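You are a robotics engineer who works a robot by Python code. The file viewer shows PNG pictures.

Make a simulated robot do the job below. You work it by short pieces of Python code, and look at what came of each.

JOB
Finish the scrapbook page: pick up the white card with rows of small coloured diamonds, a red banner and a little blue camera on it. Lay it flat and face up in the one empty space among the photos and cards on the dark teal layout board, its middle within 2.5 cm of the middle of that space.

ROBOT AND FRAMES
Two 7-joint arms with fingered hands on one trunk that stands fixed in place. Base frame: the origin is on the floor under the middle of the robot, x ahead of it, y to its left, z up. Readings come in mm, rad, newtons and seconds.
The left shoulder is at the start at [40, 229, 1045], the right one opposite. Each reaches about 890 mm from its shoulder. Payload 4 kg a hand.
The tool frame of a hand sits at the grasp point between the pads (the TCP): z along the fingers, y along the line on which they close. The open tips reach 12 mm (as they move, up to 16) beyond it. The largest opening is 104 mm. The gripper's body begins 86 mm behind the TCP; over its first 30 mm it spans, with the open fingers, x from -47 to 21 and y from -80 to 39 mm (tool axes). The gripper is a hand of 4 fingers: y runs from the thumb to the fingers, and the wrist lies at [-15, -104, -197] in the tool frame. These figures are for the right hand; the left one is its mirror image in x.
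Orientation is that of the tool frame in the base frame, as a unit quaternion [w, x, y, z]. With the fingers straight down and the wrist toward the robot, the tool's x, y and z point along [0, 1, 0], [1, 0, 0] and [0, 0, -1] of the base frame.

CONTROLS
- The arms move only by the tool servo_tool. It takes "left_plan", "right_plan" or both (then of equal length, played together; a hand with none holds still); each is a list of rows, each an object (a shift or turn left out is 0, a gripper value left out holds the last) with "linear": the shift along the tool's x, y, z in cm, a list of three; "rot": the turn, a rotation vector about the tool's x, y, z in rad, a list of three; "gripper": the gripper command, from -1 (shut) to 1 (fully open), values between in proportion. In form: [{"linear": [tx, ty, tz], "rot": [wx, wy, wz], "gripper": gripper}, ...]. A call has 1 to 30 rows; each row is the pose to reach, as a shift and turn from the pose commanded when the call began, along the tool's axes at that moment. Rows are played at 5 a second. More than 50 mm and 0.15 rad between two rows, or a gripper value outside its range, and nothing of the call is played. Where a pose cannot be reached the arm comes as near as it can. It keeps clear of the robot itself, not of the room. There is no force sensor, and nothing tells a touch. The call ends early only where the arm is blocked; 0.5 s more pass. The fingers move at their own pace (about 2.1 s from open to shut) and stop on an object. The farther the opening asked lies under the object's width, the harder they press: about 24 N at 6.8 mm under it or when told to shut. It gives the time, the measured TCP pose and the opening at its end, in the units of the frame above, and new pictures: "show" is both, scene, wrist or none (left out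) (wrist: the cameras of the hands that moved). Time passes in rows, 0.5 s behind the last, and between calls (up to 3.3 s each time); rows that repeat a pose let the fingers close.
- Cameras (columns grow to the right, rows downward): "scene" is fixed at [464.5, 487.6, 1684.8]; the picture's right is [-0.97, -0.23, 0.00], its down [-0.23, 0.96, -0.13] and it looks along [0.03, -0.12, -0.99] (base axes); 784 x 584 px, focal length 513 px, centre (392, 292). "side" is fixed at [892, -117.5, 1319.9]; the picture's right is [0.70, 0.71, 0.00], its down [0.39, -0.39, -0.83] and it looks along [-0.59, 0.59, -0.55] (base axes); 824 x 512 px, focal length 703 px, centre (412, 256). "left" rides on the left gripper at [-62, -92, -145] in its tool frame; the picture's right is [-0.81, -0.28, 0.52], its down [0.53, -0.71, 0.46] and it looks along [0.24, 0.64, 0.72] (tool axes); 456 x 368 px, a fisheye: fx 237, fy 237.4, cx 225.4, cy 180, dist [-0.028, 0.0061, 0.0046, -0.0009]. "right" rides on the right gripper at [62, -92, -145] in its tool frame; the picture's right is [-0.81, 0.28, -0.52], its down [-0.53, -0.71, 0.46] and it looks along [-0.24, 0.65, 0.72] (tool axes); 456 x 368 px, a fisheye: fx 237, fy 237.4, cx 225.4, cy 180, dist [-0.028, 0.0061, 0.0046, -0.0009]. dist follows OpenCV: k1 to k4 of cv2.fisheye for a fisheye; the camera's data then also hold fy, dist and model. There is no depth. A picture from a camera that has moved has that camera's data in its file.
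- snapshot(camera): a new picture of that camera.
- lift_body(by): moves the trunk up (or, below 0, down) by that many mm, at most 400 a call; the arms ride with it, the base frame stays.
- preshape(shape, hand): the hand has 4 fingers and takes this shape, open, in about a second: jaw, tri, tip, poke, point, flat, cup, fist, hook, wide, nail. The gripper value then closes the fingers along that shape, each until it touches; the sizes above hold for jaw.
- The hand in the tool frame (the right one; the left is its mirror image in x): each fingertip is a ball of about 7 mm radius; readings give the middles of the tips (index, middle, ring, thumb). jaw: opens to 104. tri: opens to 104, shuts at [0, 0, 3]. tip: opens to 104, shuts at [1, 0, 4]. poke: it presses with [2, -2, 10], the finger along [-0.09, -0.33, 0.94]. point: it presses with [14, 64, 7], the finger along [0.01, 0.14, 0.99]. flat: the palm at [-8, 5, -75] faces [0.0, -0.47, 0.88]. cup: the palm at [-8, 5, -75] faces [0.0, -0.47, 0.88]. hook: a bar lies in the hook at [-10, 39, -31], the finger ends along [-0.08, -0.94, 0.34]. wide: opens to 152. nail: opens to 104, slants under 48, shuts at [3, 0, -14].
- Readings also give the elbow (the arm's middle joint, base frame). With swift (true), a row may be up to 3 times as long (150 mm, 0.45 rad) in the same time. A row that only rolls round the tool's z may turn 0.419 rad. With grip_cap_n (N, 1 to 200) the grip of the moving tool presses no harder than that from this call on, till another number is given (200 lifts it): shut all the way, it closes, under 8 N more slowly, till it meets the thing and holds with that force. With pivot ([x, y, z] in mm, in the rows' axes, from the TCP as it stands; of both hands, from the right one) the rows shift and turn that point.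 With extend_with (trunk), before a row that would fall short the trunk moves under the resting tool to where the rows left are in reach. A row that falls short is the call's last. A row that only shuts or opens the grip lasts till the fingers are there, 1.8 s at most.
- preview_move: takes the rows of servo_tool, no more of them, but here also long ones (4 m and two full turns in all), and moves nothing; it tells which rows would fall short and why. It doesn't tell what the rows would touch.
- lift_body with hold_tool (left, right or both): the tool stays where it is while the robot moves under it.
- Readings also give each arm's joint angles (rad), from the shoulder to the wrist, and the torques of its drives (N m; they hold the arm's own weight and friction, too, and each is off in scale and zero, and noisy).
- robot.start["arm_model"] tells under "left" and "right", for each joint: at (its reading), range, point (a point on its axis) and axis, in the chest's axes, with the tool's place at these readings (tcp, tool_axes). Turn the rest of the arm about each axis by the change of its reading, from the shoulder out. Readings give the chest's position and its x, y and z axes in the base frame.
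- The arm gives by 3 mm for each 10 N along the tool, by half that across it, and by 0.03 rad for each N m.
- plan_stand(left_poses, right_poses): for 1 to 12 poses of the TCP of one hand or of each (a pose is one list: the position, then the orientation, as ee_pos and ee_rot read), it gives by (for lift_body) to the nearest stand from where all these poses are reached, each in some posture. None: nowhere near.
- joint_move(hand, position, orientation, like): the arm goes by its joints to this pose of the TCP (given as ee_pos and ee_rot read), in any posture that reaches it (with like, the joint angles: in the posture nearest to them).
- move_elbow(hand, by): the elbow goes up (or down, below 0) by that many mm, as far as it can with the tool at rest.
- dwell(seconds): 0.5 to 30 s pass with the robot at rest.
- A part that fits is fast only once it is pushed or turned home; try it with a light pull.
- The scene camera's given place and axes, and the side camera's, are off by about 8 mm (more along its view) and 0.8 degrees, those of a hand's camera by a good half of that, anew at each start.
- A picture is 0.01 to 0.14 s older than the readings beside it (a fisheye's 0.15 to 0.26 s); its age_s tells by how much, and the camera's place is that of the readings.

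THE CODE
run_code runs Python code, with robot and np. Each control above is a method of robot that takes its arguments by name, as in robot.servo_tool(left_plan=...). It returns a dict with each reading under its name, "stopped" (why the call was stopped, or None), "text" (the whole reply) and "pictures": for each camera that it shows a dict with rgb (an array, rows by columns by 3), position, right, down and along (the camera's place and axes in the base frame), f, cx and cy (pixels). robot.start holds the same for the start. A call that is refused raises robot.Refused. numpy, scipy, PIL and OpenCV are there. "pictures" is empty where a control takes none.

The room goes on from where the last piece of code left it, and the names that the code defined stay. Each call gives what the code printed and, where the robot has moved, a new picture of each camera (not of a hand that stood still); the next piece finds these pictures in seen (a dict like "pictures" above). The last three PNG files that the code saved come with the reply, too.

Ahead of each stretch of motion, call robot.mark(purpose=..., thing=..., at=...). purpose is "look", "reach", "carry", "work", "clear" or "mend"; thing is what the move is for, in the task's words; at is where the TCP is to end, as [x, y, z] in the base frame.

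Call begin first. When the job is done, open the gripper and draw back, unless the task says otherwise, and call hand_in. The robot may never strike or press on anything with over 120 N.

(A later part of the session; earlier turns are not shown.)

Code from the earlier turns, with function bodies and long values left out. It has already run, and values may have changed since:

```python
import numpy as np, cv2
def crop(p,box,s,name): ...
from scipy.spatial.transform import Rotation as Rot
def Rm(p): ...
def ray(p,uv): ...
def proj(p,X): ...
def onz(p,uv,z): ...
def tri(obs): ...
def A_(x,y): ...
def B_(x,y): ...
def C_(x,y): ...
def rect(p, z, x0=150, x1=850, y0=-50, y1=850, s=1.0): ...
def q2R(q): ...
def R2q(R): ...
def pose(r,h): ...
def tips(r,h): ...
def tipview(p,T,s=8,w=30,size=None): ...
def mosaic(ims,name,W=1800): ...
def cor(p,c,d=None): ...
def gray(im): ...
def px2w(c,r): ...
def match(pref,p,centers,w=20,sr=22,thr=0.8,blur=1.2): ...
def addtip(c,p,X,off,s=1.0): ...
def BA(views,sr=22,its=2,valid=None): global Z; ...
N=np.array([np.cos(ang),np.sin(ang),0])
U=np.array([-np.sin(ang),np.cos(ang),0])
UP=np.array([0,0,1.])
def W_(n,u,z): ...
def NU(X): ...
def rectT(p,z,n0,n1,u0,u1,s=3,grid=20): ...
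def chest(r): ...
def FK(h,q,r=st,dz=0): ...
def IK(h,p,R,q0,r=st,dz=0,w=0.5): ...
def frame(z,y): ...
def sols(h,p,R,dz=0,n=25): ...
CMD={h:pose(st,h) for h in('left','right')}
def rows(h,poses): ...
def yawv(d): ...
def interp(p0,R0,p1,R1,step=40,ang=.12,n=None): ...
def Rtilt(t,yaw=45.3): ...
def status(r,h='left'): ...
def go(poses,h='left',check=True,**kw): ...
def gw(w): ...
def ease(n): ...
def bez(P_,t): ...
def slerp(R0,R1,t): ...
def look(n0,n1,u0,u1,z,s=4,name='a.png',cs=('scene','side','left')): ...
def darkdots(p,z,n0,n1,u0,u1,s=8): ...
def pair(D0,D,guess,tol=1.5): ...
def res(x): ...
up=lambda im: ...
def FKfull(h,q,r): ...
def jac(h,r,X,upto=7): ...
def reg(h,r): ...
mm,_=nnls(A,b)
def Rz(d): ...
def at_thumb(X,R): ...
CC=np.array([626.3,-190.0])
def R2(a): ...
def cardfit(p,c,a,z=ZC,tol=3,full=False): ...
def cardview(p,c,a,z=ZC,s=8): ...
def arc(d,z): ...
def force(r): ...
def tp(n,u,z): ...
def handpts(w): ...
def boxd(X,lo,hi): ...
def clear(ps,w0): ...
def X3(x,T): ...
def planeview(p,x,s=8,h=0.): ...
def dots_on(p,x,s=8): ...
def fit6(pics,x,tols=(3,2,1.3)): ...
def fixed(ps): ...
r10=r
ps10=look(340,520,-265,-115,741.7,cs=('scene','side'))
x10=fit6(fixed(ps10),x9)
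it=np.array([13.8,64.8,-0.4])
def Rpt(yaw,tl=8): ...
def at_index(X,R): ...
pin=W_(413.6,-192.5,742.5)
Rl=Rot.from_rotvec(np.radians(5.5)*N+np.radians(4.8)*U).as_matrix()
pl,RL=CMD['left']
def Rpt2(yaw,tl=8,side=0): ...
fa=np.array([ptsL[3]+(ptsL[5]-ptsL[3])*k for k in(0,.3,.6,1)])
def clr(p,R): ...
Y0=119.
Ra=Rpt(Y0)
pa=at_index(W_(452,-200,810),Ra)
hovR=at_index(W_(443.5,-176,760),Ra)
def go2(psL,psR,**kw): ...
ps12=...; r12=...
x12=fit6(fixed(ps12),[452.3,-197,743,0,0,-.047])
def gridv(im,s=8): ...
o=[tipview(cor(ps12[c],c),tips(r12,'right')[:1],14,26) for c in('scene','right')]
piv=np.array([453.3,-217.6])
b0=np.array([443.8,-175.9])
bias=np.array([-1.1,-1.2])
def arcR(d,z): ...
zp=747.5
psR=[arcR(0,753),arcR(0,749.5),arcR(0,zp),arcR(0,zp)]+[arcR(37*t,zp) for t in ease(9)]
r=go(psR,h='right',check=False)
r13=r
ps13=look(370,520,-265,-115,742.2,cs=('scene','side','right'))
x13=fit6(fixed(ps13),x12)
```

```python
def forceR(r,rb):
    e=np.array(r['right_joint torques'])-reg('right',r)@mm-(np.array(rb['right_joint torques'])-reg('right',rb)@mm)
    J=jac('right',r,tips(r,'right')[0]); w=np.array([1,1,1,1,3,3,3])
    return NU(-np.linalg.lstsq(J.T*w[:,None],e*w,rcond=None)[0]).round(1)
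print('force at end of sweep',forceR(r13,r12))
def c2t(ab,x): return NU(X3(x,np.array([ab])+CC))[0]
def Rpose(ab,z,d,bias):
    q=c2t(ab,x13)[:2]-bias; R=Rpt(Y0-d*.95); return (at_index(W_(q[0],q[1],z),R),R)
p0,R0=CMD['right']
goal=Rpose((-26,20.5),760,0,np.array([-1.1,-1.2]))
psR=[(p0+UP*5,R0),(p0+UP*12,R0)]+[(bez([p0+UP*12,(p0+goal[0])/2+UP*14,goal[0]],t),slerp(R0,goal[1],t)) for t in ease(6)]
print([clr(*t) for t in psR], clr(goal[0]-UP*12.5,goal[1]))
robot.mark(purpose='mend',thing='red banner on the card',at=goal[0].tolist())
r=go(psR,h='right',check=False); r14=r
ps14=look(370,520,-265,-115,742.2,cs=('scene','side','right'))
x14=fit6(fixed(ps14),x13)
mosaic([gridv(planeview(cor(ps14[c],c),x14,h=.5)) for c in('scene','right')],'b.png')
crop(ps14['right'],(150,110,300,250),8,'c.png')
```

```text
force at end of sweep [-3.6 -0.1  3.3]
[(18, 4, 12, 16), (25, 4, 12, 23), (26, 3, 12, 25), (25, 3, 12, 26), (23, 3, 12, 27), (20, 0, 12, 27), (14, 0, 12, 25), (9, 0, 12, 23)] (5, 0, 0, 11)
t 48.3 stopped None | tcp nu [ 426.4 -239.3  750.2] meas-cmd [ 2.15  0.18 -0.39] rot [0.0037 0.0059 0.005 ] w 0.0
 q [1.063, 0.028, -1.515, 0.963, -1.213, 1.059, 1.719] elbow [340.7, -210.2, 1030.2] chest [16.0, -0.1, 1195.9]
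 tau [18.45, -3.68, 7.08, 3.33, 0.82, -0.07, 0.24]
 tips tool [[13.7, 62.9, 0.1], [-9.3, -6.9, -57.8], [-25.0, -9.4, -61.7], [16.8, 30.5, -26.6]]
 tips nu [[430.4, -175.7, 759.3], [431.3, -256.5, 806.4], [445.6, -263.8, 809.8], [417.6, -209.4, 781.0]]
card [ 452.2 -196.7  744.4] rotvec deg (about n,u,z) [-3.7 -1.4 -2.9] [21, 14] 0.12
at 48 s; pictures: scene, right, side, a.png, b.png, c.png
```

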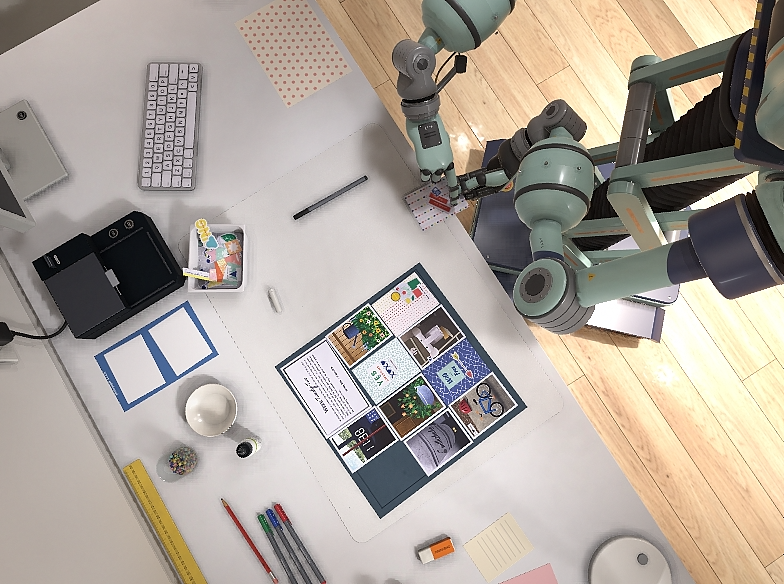

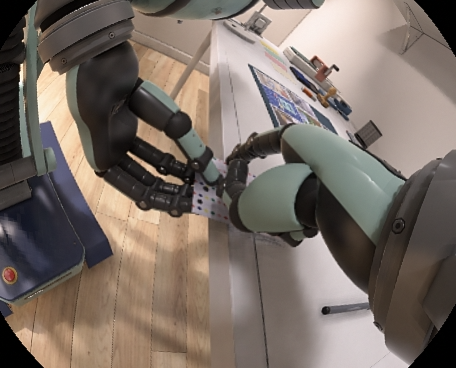

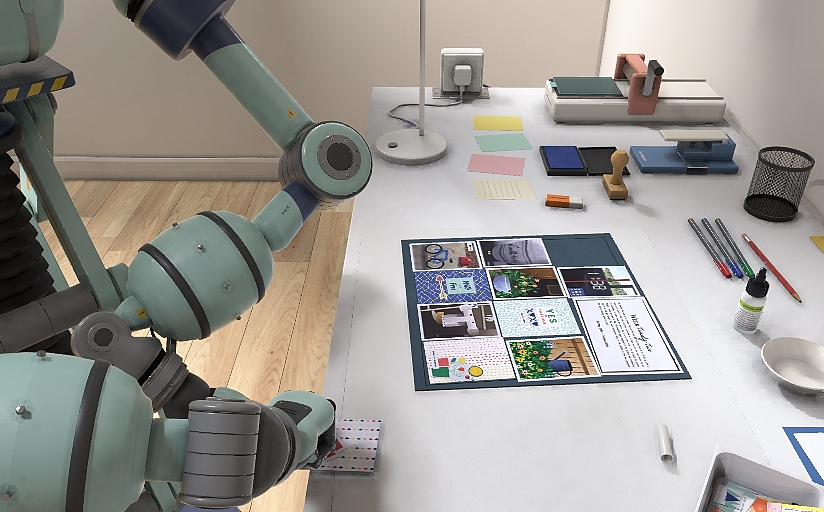

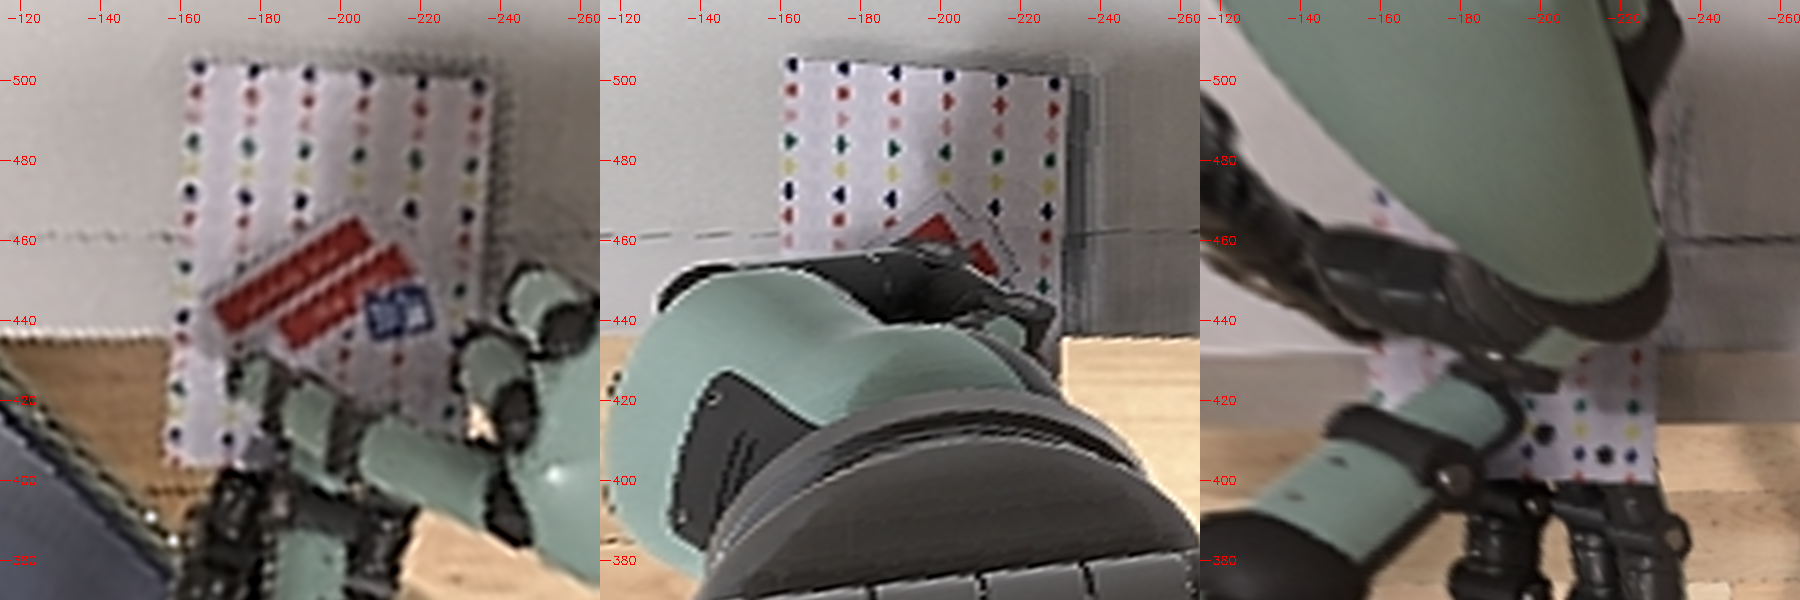

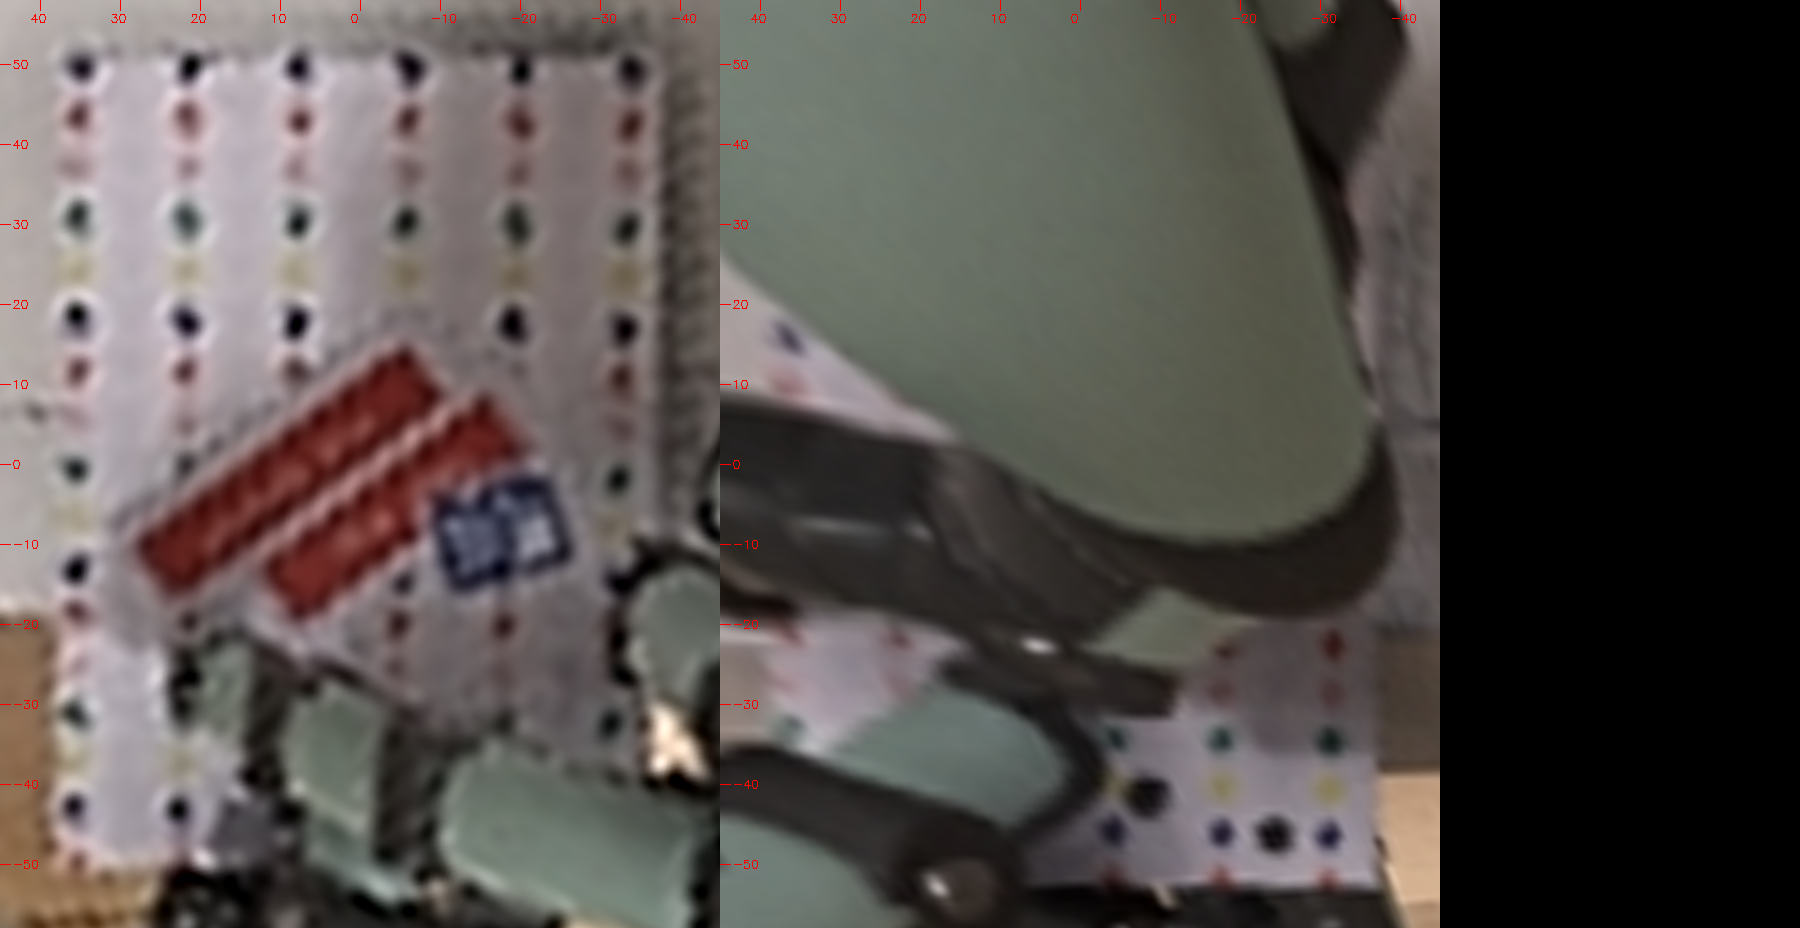

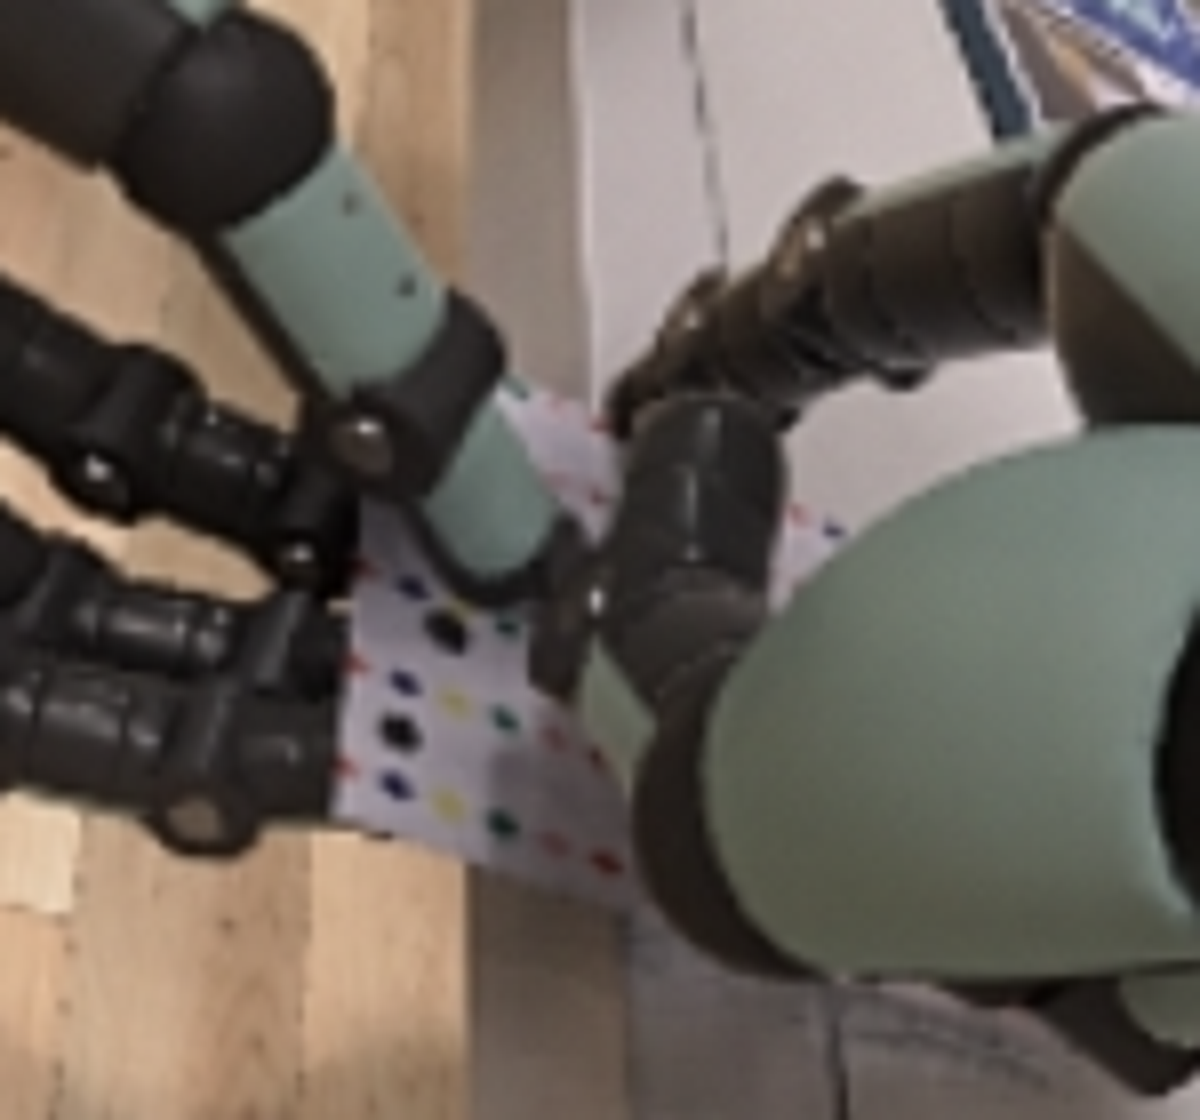

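```python
bias=np.array([0.2,-1.1]); pv=np.array([1.9,-20.5]); e0=np.array([-21.8,17.0]); zp=748.0
psR=[Rpose((-26,19.8),754,0,bias),Rpose((-26.5,19.3),750,0,bias),Rpose((-26.3,19),zp,0,bias),Rpose((-24.3,17.7),zp,0,bias),Rpose(e0,zp,0,bias)]
for t in np.arange(1,10)/9: psR.append(Rpose(pv+R2(np.radians(-36*t))@(e0-pv),zp,36*t,bias))
robot.mark(purpose='mend',thing='red banner on the card',at=psR[-1][0].tolist())
r=go(psR,h='right',check=False); r15=r; print(forceR(r15,r14))
ps15=look(370,520,-265,-115,742.2,cs=('scene','side','right'))
x15=fit6(fixed(ps15),x13)
mosaic([gridv(planeview(cor(ps15[c],c),x15,h=.5)) for c in('scene','right')],'b.png')
```

```text
t 51.5 stopped None | tcp nu [ 417.6 -224.2  738. ] meas-cmd [-0.34 -0.18 -0.59] rot [0.0049 0.0036 0.0068] w 96.2
 q [1.133, 0.208, -1.787, 1.419, -1.733, 0.45, 2.808] elbow [348.3, -269.7, 1043.8] chest [16.1, -0.2, 1194.3]
 tau [16.14, -1.85, 7.84, 2.61, 0.34, -0.37, 0.12]
 tips tool [[12.5, 61.8, 0.6], [-9.3, -6.9, -57.8], [-25.0, -9.4, -61.7], [16.8, 30.5, -26.6]]
 tips nu [[456.6, -175.4, 746.3], [412.1, -241.2, 794.2], [419.8, -255.2, 797.6], [427.1, -194.5, 768.8]]
[-0.3  0.   1.7]
card [ 452.2 -196.9  743.7] rotvec deg (about n,u,z) [-2.3  0.2 -2.9] [20, 14] 0.13
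at 51 s; pictures: scene, right, side, a.png, b.png
```

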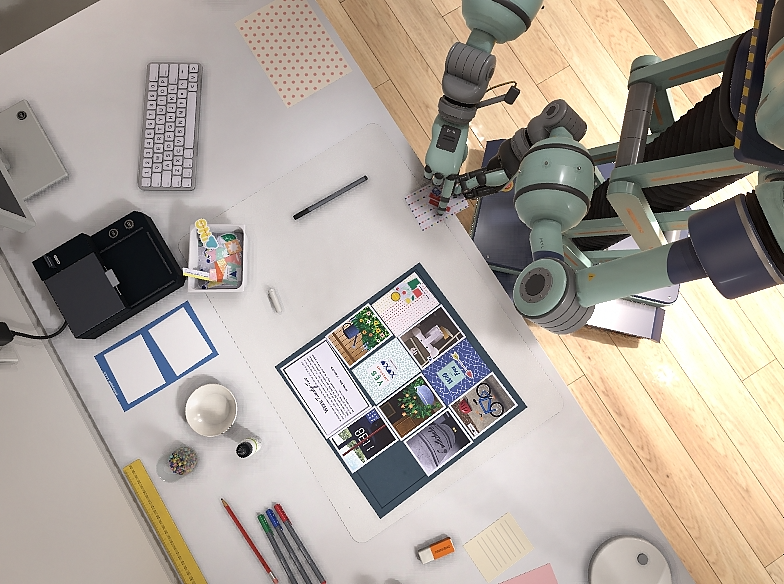

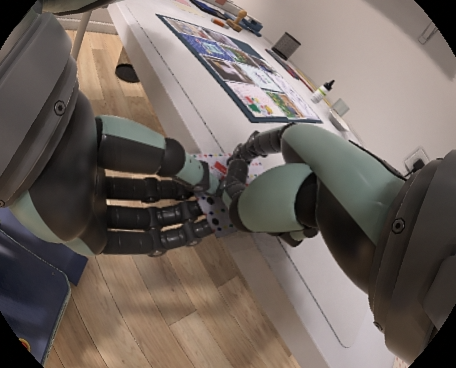

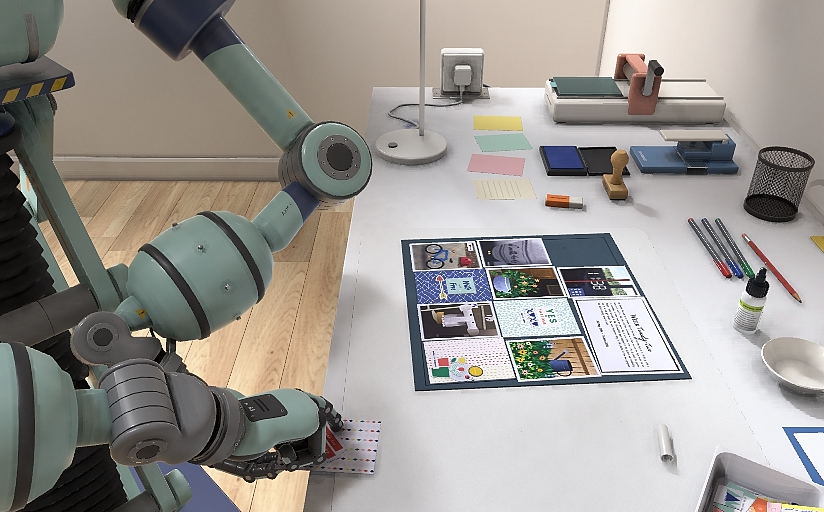

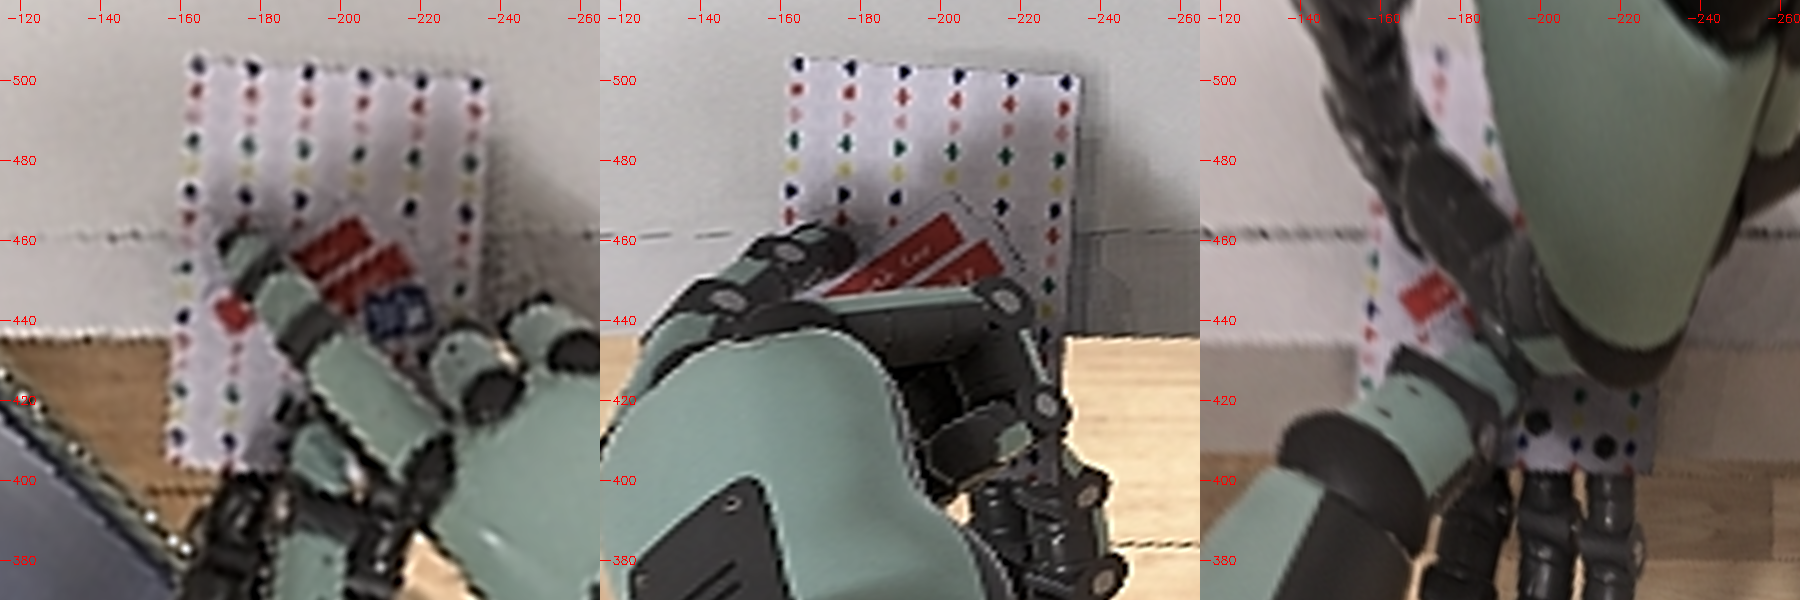

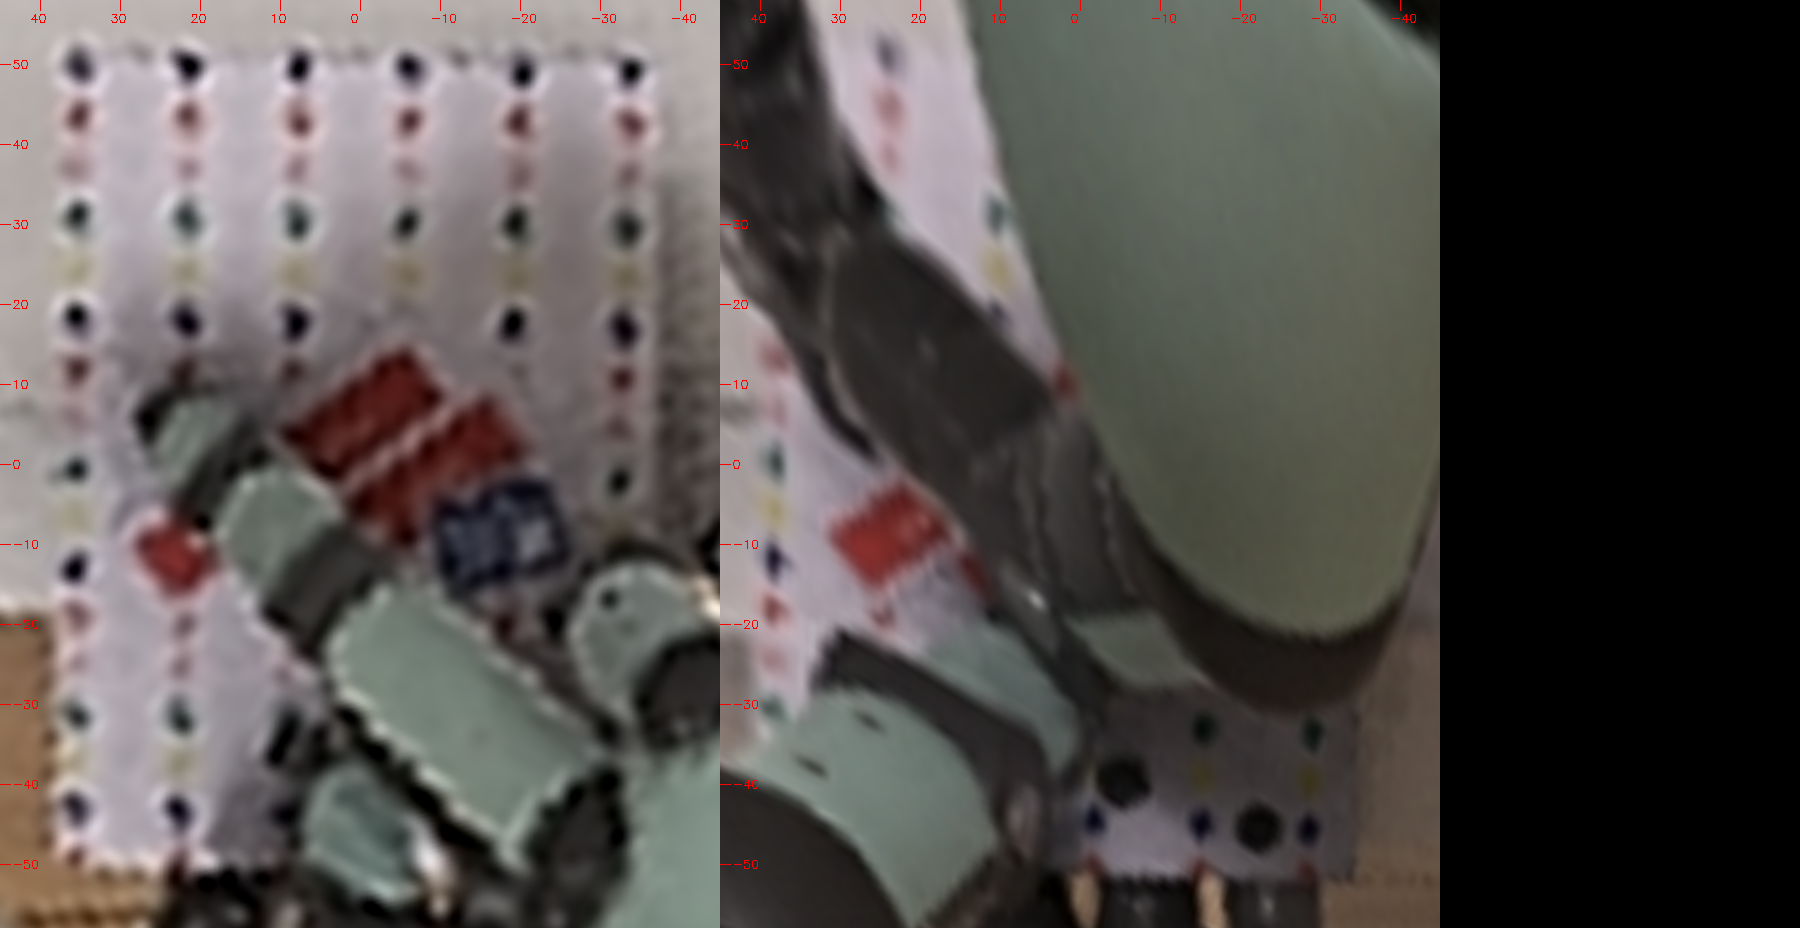

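```python
o=[tipview(cor(pp_['side'],'side'),tips(rr,'right')[:1],16,20) for pp_,rr in((ps13,r13),(ps15,r15))]
o.append(tipview(cor(ps10['side'],'side'),tips(r10,'right')[:1],8,32))
mosaic([a for a,b in o],'a.png')
pL,RL_=pose(r13,'left'); Lp,Lr=handpts(0); Lp=pL+Lp@RL_.T-U*12; Lp=np.vstack([Lp,fa]); Lr=np.r_[Lr,[60,45,85,55]]
for yaw in(119,105):
  q=np.array(r15['right_joint angles']); p0,R0=CMD['right']
  Rn=Rpt(yaw,-40); g1=at_index(W_(*c2t((-33.4,7.9),x13)[:2],760),Rn); g2=at_index(W_(*c2t((8,20),x13)[:2],749),Rn)
  print('yaw',yaw)
  for p,R in interp(p0+UP*12,R0,g1,Rn,n=4)+[(g1-UP*11,Rn),(g2,Rn)]:
    q,e=IK('right',p-R@np.array([0,12.,0]),R,q,r=r15,w=3); print(q.round(2),round(e,1),clr(p,R),FK('right',q,r15)[2][[3,5]].round().tolist())
```

```text
yaw 119
[ 1.25  0.13 -1.81  1.38 -1.65  0.68  2.71] 0.0 (20, 4, 13, 33) [[367.0, -246.0, 1078.0], [467.0, 35.0, 968.0]]
[ 1.33  0.01 -1.85  1.29 -1.61  0.88  2.63] 0.0 (25, 0, 0, 32) [[375.0, -204.0, 1105.0], [472.0, 78.0, 998.0]]
[ 1.39 -0.12 -1.89  1.18 -1.58  1.07  2.53] 0.0 (15, 0, 12, 32) [[373.0, -158.0, 1125.0], [469.0, 125.0, 1018.0]]
[ 1.43 -0.27 -1.95  1.05 -1.56  1.25  2.42] 0.0 (4, 0, 12, 32) [[362.0, -111.0, 1137.0], [460.0, 170.0, 1027.0]]
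[ 1.41 -0.27 -1.96  1.03 -1.57  1.24  2.41] 0.0 (0, 0, 12, 21) [[360.0, -109.0, 1130.0], [460.0, 170.0, 1016.0]]
[ 1.2  -0.38 -1.6   0.75 -1.93  1.41  2.23] 5.4 (34, 0, 0, 21) [[329.0, -73.0, 1082.0], [478.0, 200.0, 1018.0]]
yaw 105
[ 1.25  0.14 -1.83  1.4  -1.69  0.67  2.82] 0.0 (20, 4, 13, 33) [[368.0, -249.0, 1080.0], [462.0, 33.0, 968.0]]
[ 1.34  0.03 -1.86  1.33 -1.65  0.87  2.8 ] 0.0 (24, 0, 12, 32) [[376.0, -210.0, 1107.0], [465.0, 74.0, 998.0]]
[ 1.4  -0.1  -1.9   1.23 -1.6   1.07  2.75] 0.0 (14, 0, 12, 32) [[375.0, -166.0, 1127.0], [464.0, 118.0, 1018.0]]
[ 1.43 -0.24 -1.94  1.09 -1.56  1.26  2.67] 0.0 (4, 0, 12, 32) [[365.0, -120.0, 1138.0], [459.0, 162.0, 1027.0]]
[ 1.41 -0.25 -1.95  1.07 -1.57  1.24  2.66] 0.0 (1, 0, 12, 21) [[363.0, -117.0, 1131.0], [459.0, 162.0, 1016.0]]
[ 1.23 -0.38 -1.68  0.74 -1.83  1.39  2.48] 1.3 (34, 0, 0, 21) [[332.0, -73.0, 1090.0], [481.0, 197.0, 1017.0]]
at 51 s; pictures: a.png
```

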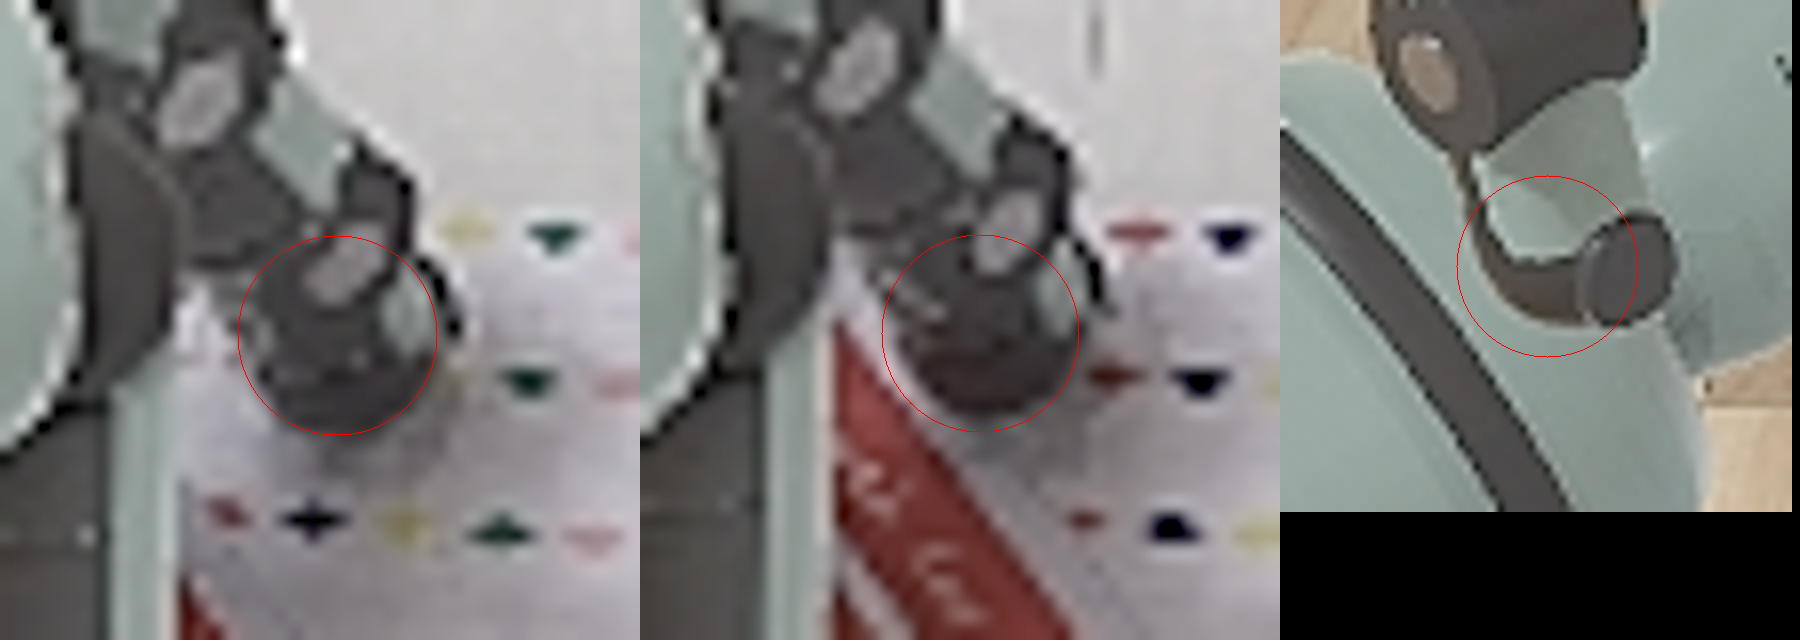

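```python
Rn=Rpt(105,-37)
def Npose(ab,z,bias=np.array([0.,-.8])):
    q=c2t(ab,x13)[:2]-bias; return (at_index(W_(q[0],q[1],z),Rn),Rn)
p0,R0=CMD['right']; goal=Npose((-33,8.5),768)
psR=[(p0+UP*5,R0),(p0+UP*14,R0)]
i0=p0+UP*14+R0@it; i1=goal[0]+Rn@it
for t in ease(9):
    R=slerp(R0,Rn,t); psR.append((at_index(bez([i0,i0+UP*22,i1+UP*14,i1],t),R),R))
pl,RL=CMD['left']; pin=W_(414.5,-192.3,742.3)
Rl2=Rot.from_rotvec(np.radians(3)*N+np.radians(1)*U).as_matrix(); sh=W_(-0.9,-12,0.3)
def Lk(t,g): Rk=slerp(np.eye(3),Rl2,t); return (pin+Rk@(pl-pin)+sh*t,Rk@RL,g)
psL=[Lk(0,-1.),Lk(0,gw(11)),Lk(0,gw(11)),Lk(0.1,gw(11)),Lk(.45,gw(11)),Lk(.85,gw(11)),Lk(1,gw(11)),Lk(1,-1.),Lk(1,-1.),Lk(1,-1.),Lk(1,-1.)]
tail=[Npose((-33,8.5),749),Npose((-15,18),749),Npose((8,20),749)]
t=robot.preview_move(right_plan=rows('right',psR+tail),left_plan=rows('left',psL+psL[-1:]*3))['text']; print(t)
if t.startswith('every'):
    robot.mark(purpose='mend',thing='red banner on the card',at=goal[0].tolist())
    r=go2(psL,psR); r16=r
    ps16=look(370,520,-265,-115,742.2,cs=('scene','side','right'))
    x16=fit6(fixed(ps16),x14)
    mosaic([gridv(planeview(cor(ps16[c],c),x16,h=.5)) for c in('scene','side')],'b.png')
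    crop(ps16['right'],(130,100,300,250),8,'c.png')
```

```text
every row is in reach
left fingertips at the last pose, as now bent (base frame): [[433.0, 156.0, 737.0], [441.0, 142.0, 737.0], [448.0, 125.0, 737.0], [437.0, 150.0, 749.0]]
right fingertips at the last pose, as now bent (base frame): [[452.0, 202.0, 750.0], [479.0, 188.0, 838.0], [494.0, 193.0, 843.0], [450.0, 192.0, 791.0]]
t 54.2 stopped None | tcp nu [ 411.  -203.4  742.2] meas-cmd [ 0.18  0.35 -0.1 ] rot [-0.005  -0.0042 -0.0023] w 0.1
 q [0.731, 0.401, -1.669, 1.834, 0.042, -1.887, -1.136] elbow [256.6, 334.2, 950.5] chest [16.2, -0.2, 1194.6]
 tau [11.79, 0.25, 6.71, 3.51, -0.51, -0.59, 0.17]
 tips tool [[-6.5, 4.9, 4.2], [11.0, 4.4, 2.6], [28.7, 2.6, 0.5], [0.8, -6.0, 2.5]]
 tips nu [[416.1, -197.4, 737.6], [410.5, -214.0, 736.3], [404.5, -230.8, 736.3], [413.9, -205.6, 747.7]]
t 54.2 stopped None | tcp nu [ 405.9 -238.7  805.3] meas-cmd [-0.02 -0.87 -1.38] rot [-0.0013  0.0027 -0.0005] w 96.2
 q [1.339, -0.185, -1.777, 1.168, -1.737, 1.333, 2.704] elbow [361.5, -136.3, 1113.5] chest [16.2, -0.2, 1194.6]
 tau [18.26, -3.04, 7.66, 1.98, 0.18, -0.12, 0.26]
 tips tool [[14.4, 62.8, 0.3], [-9.3, -6.9, -57.8], [-25.0, -9.4, -61.7], [16.8, 30.5, -26.6]]
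 tips nu [[418.6, -188.3, 767.3], [428.9, -218.2, 855.6], [442.6, -225.8, 860.1], [411.8, -195.4, 808.2]]
card [ 453.3 -197.7  744. ] rotvec deg (about n,u,z) [-3.  -1.  -2.6] [20, 25] 0.18
at 55 s; pictures: scene, right, left, side, a.png, b.png, c.png
```

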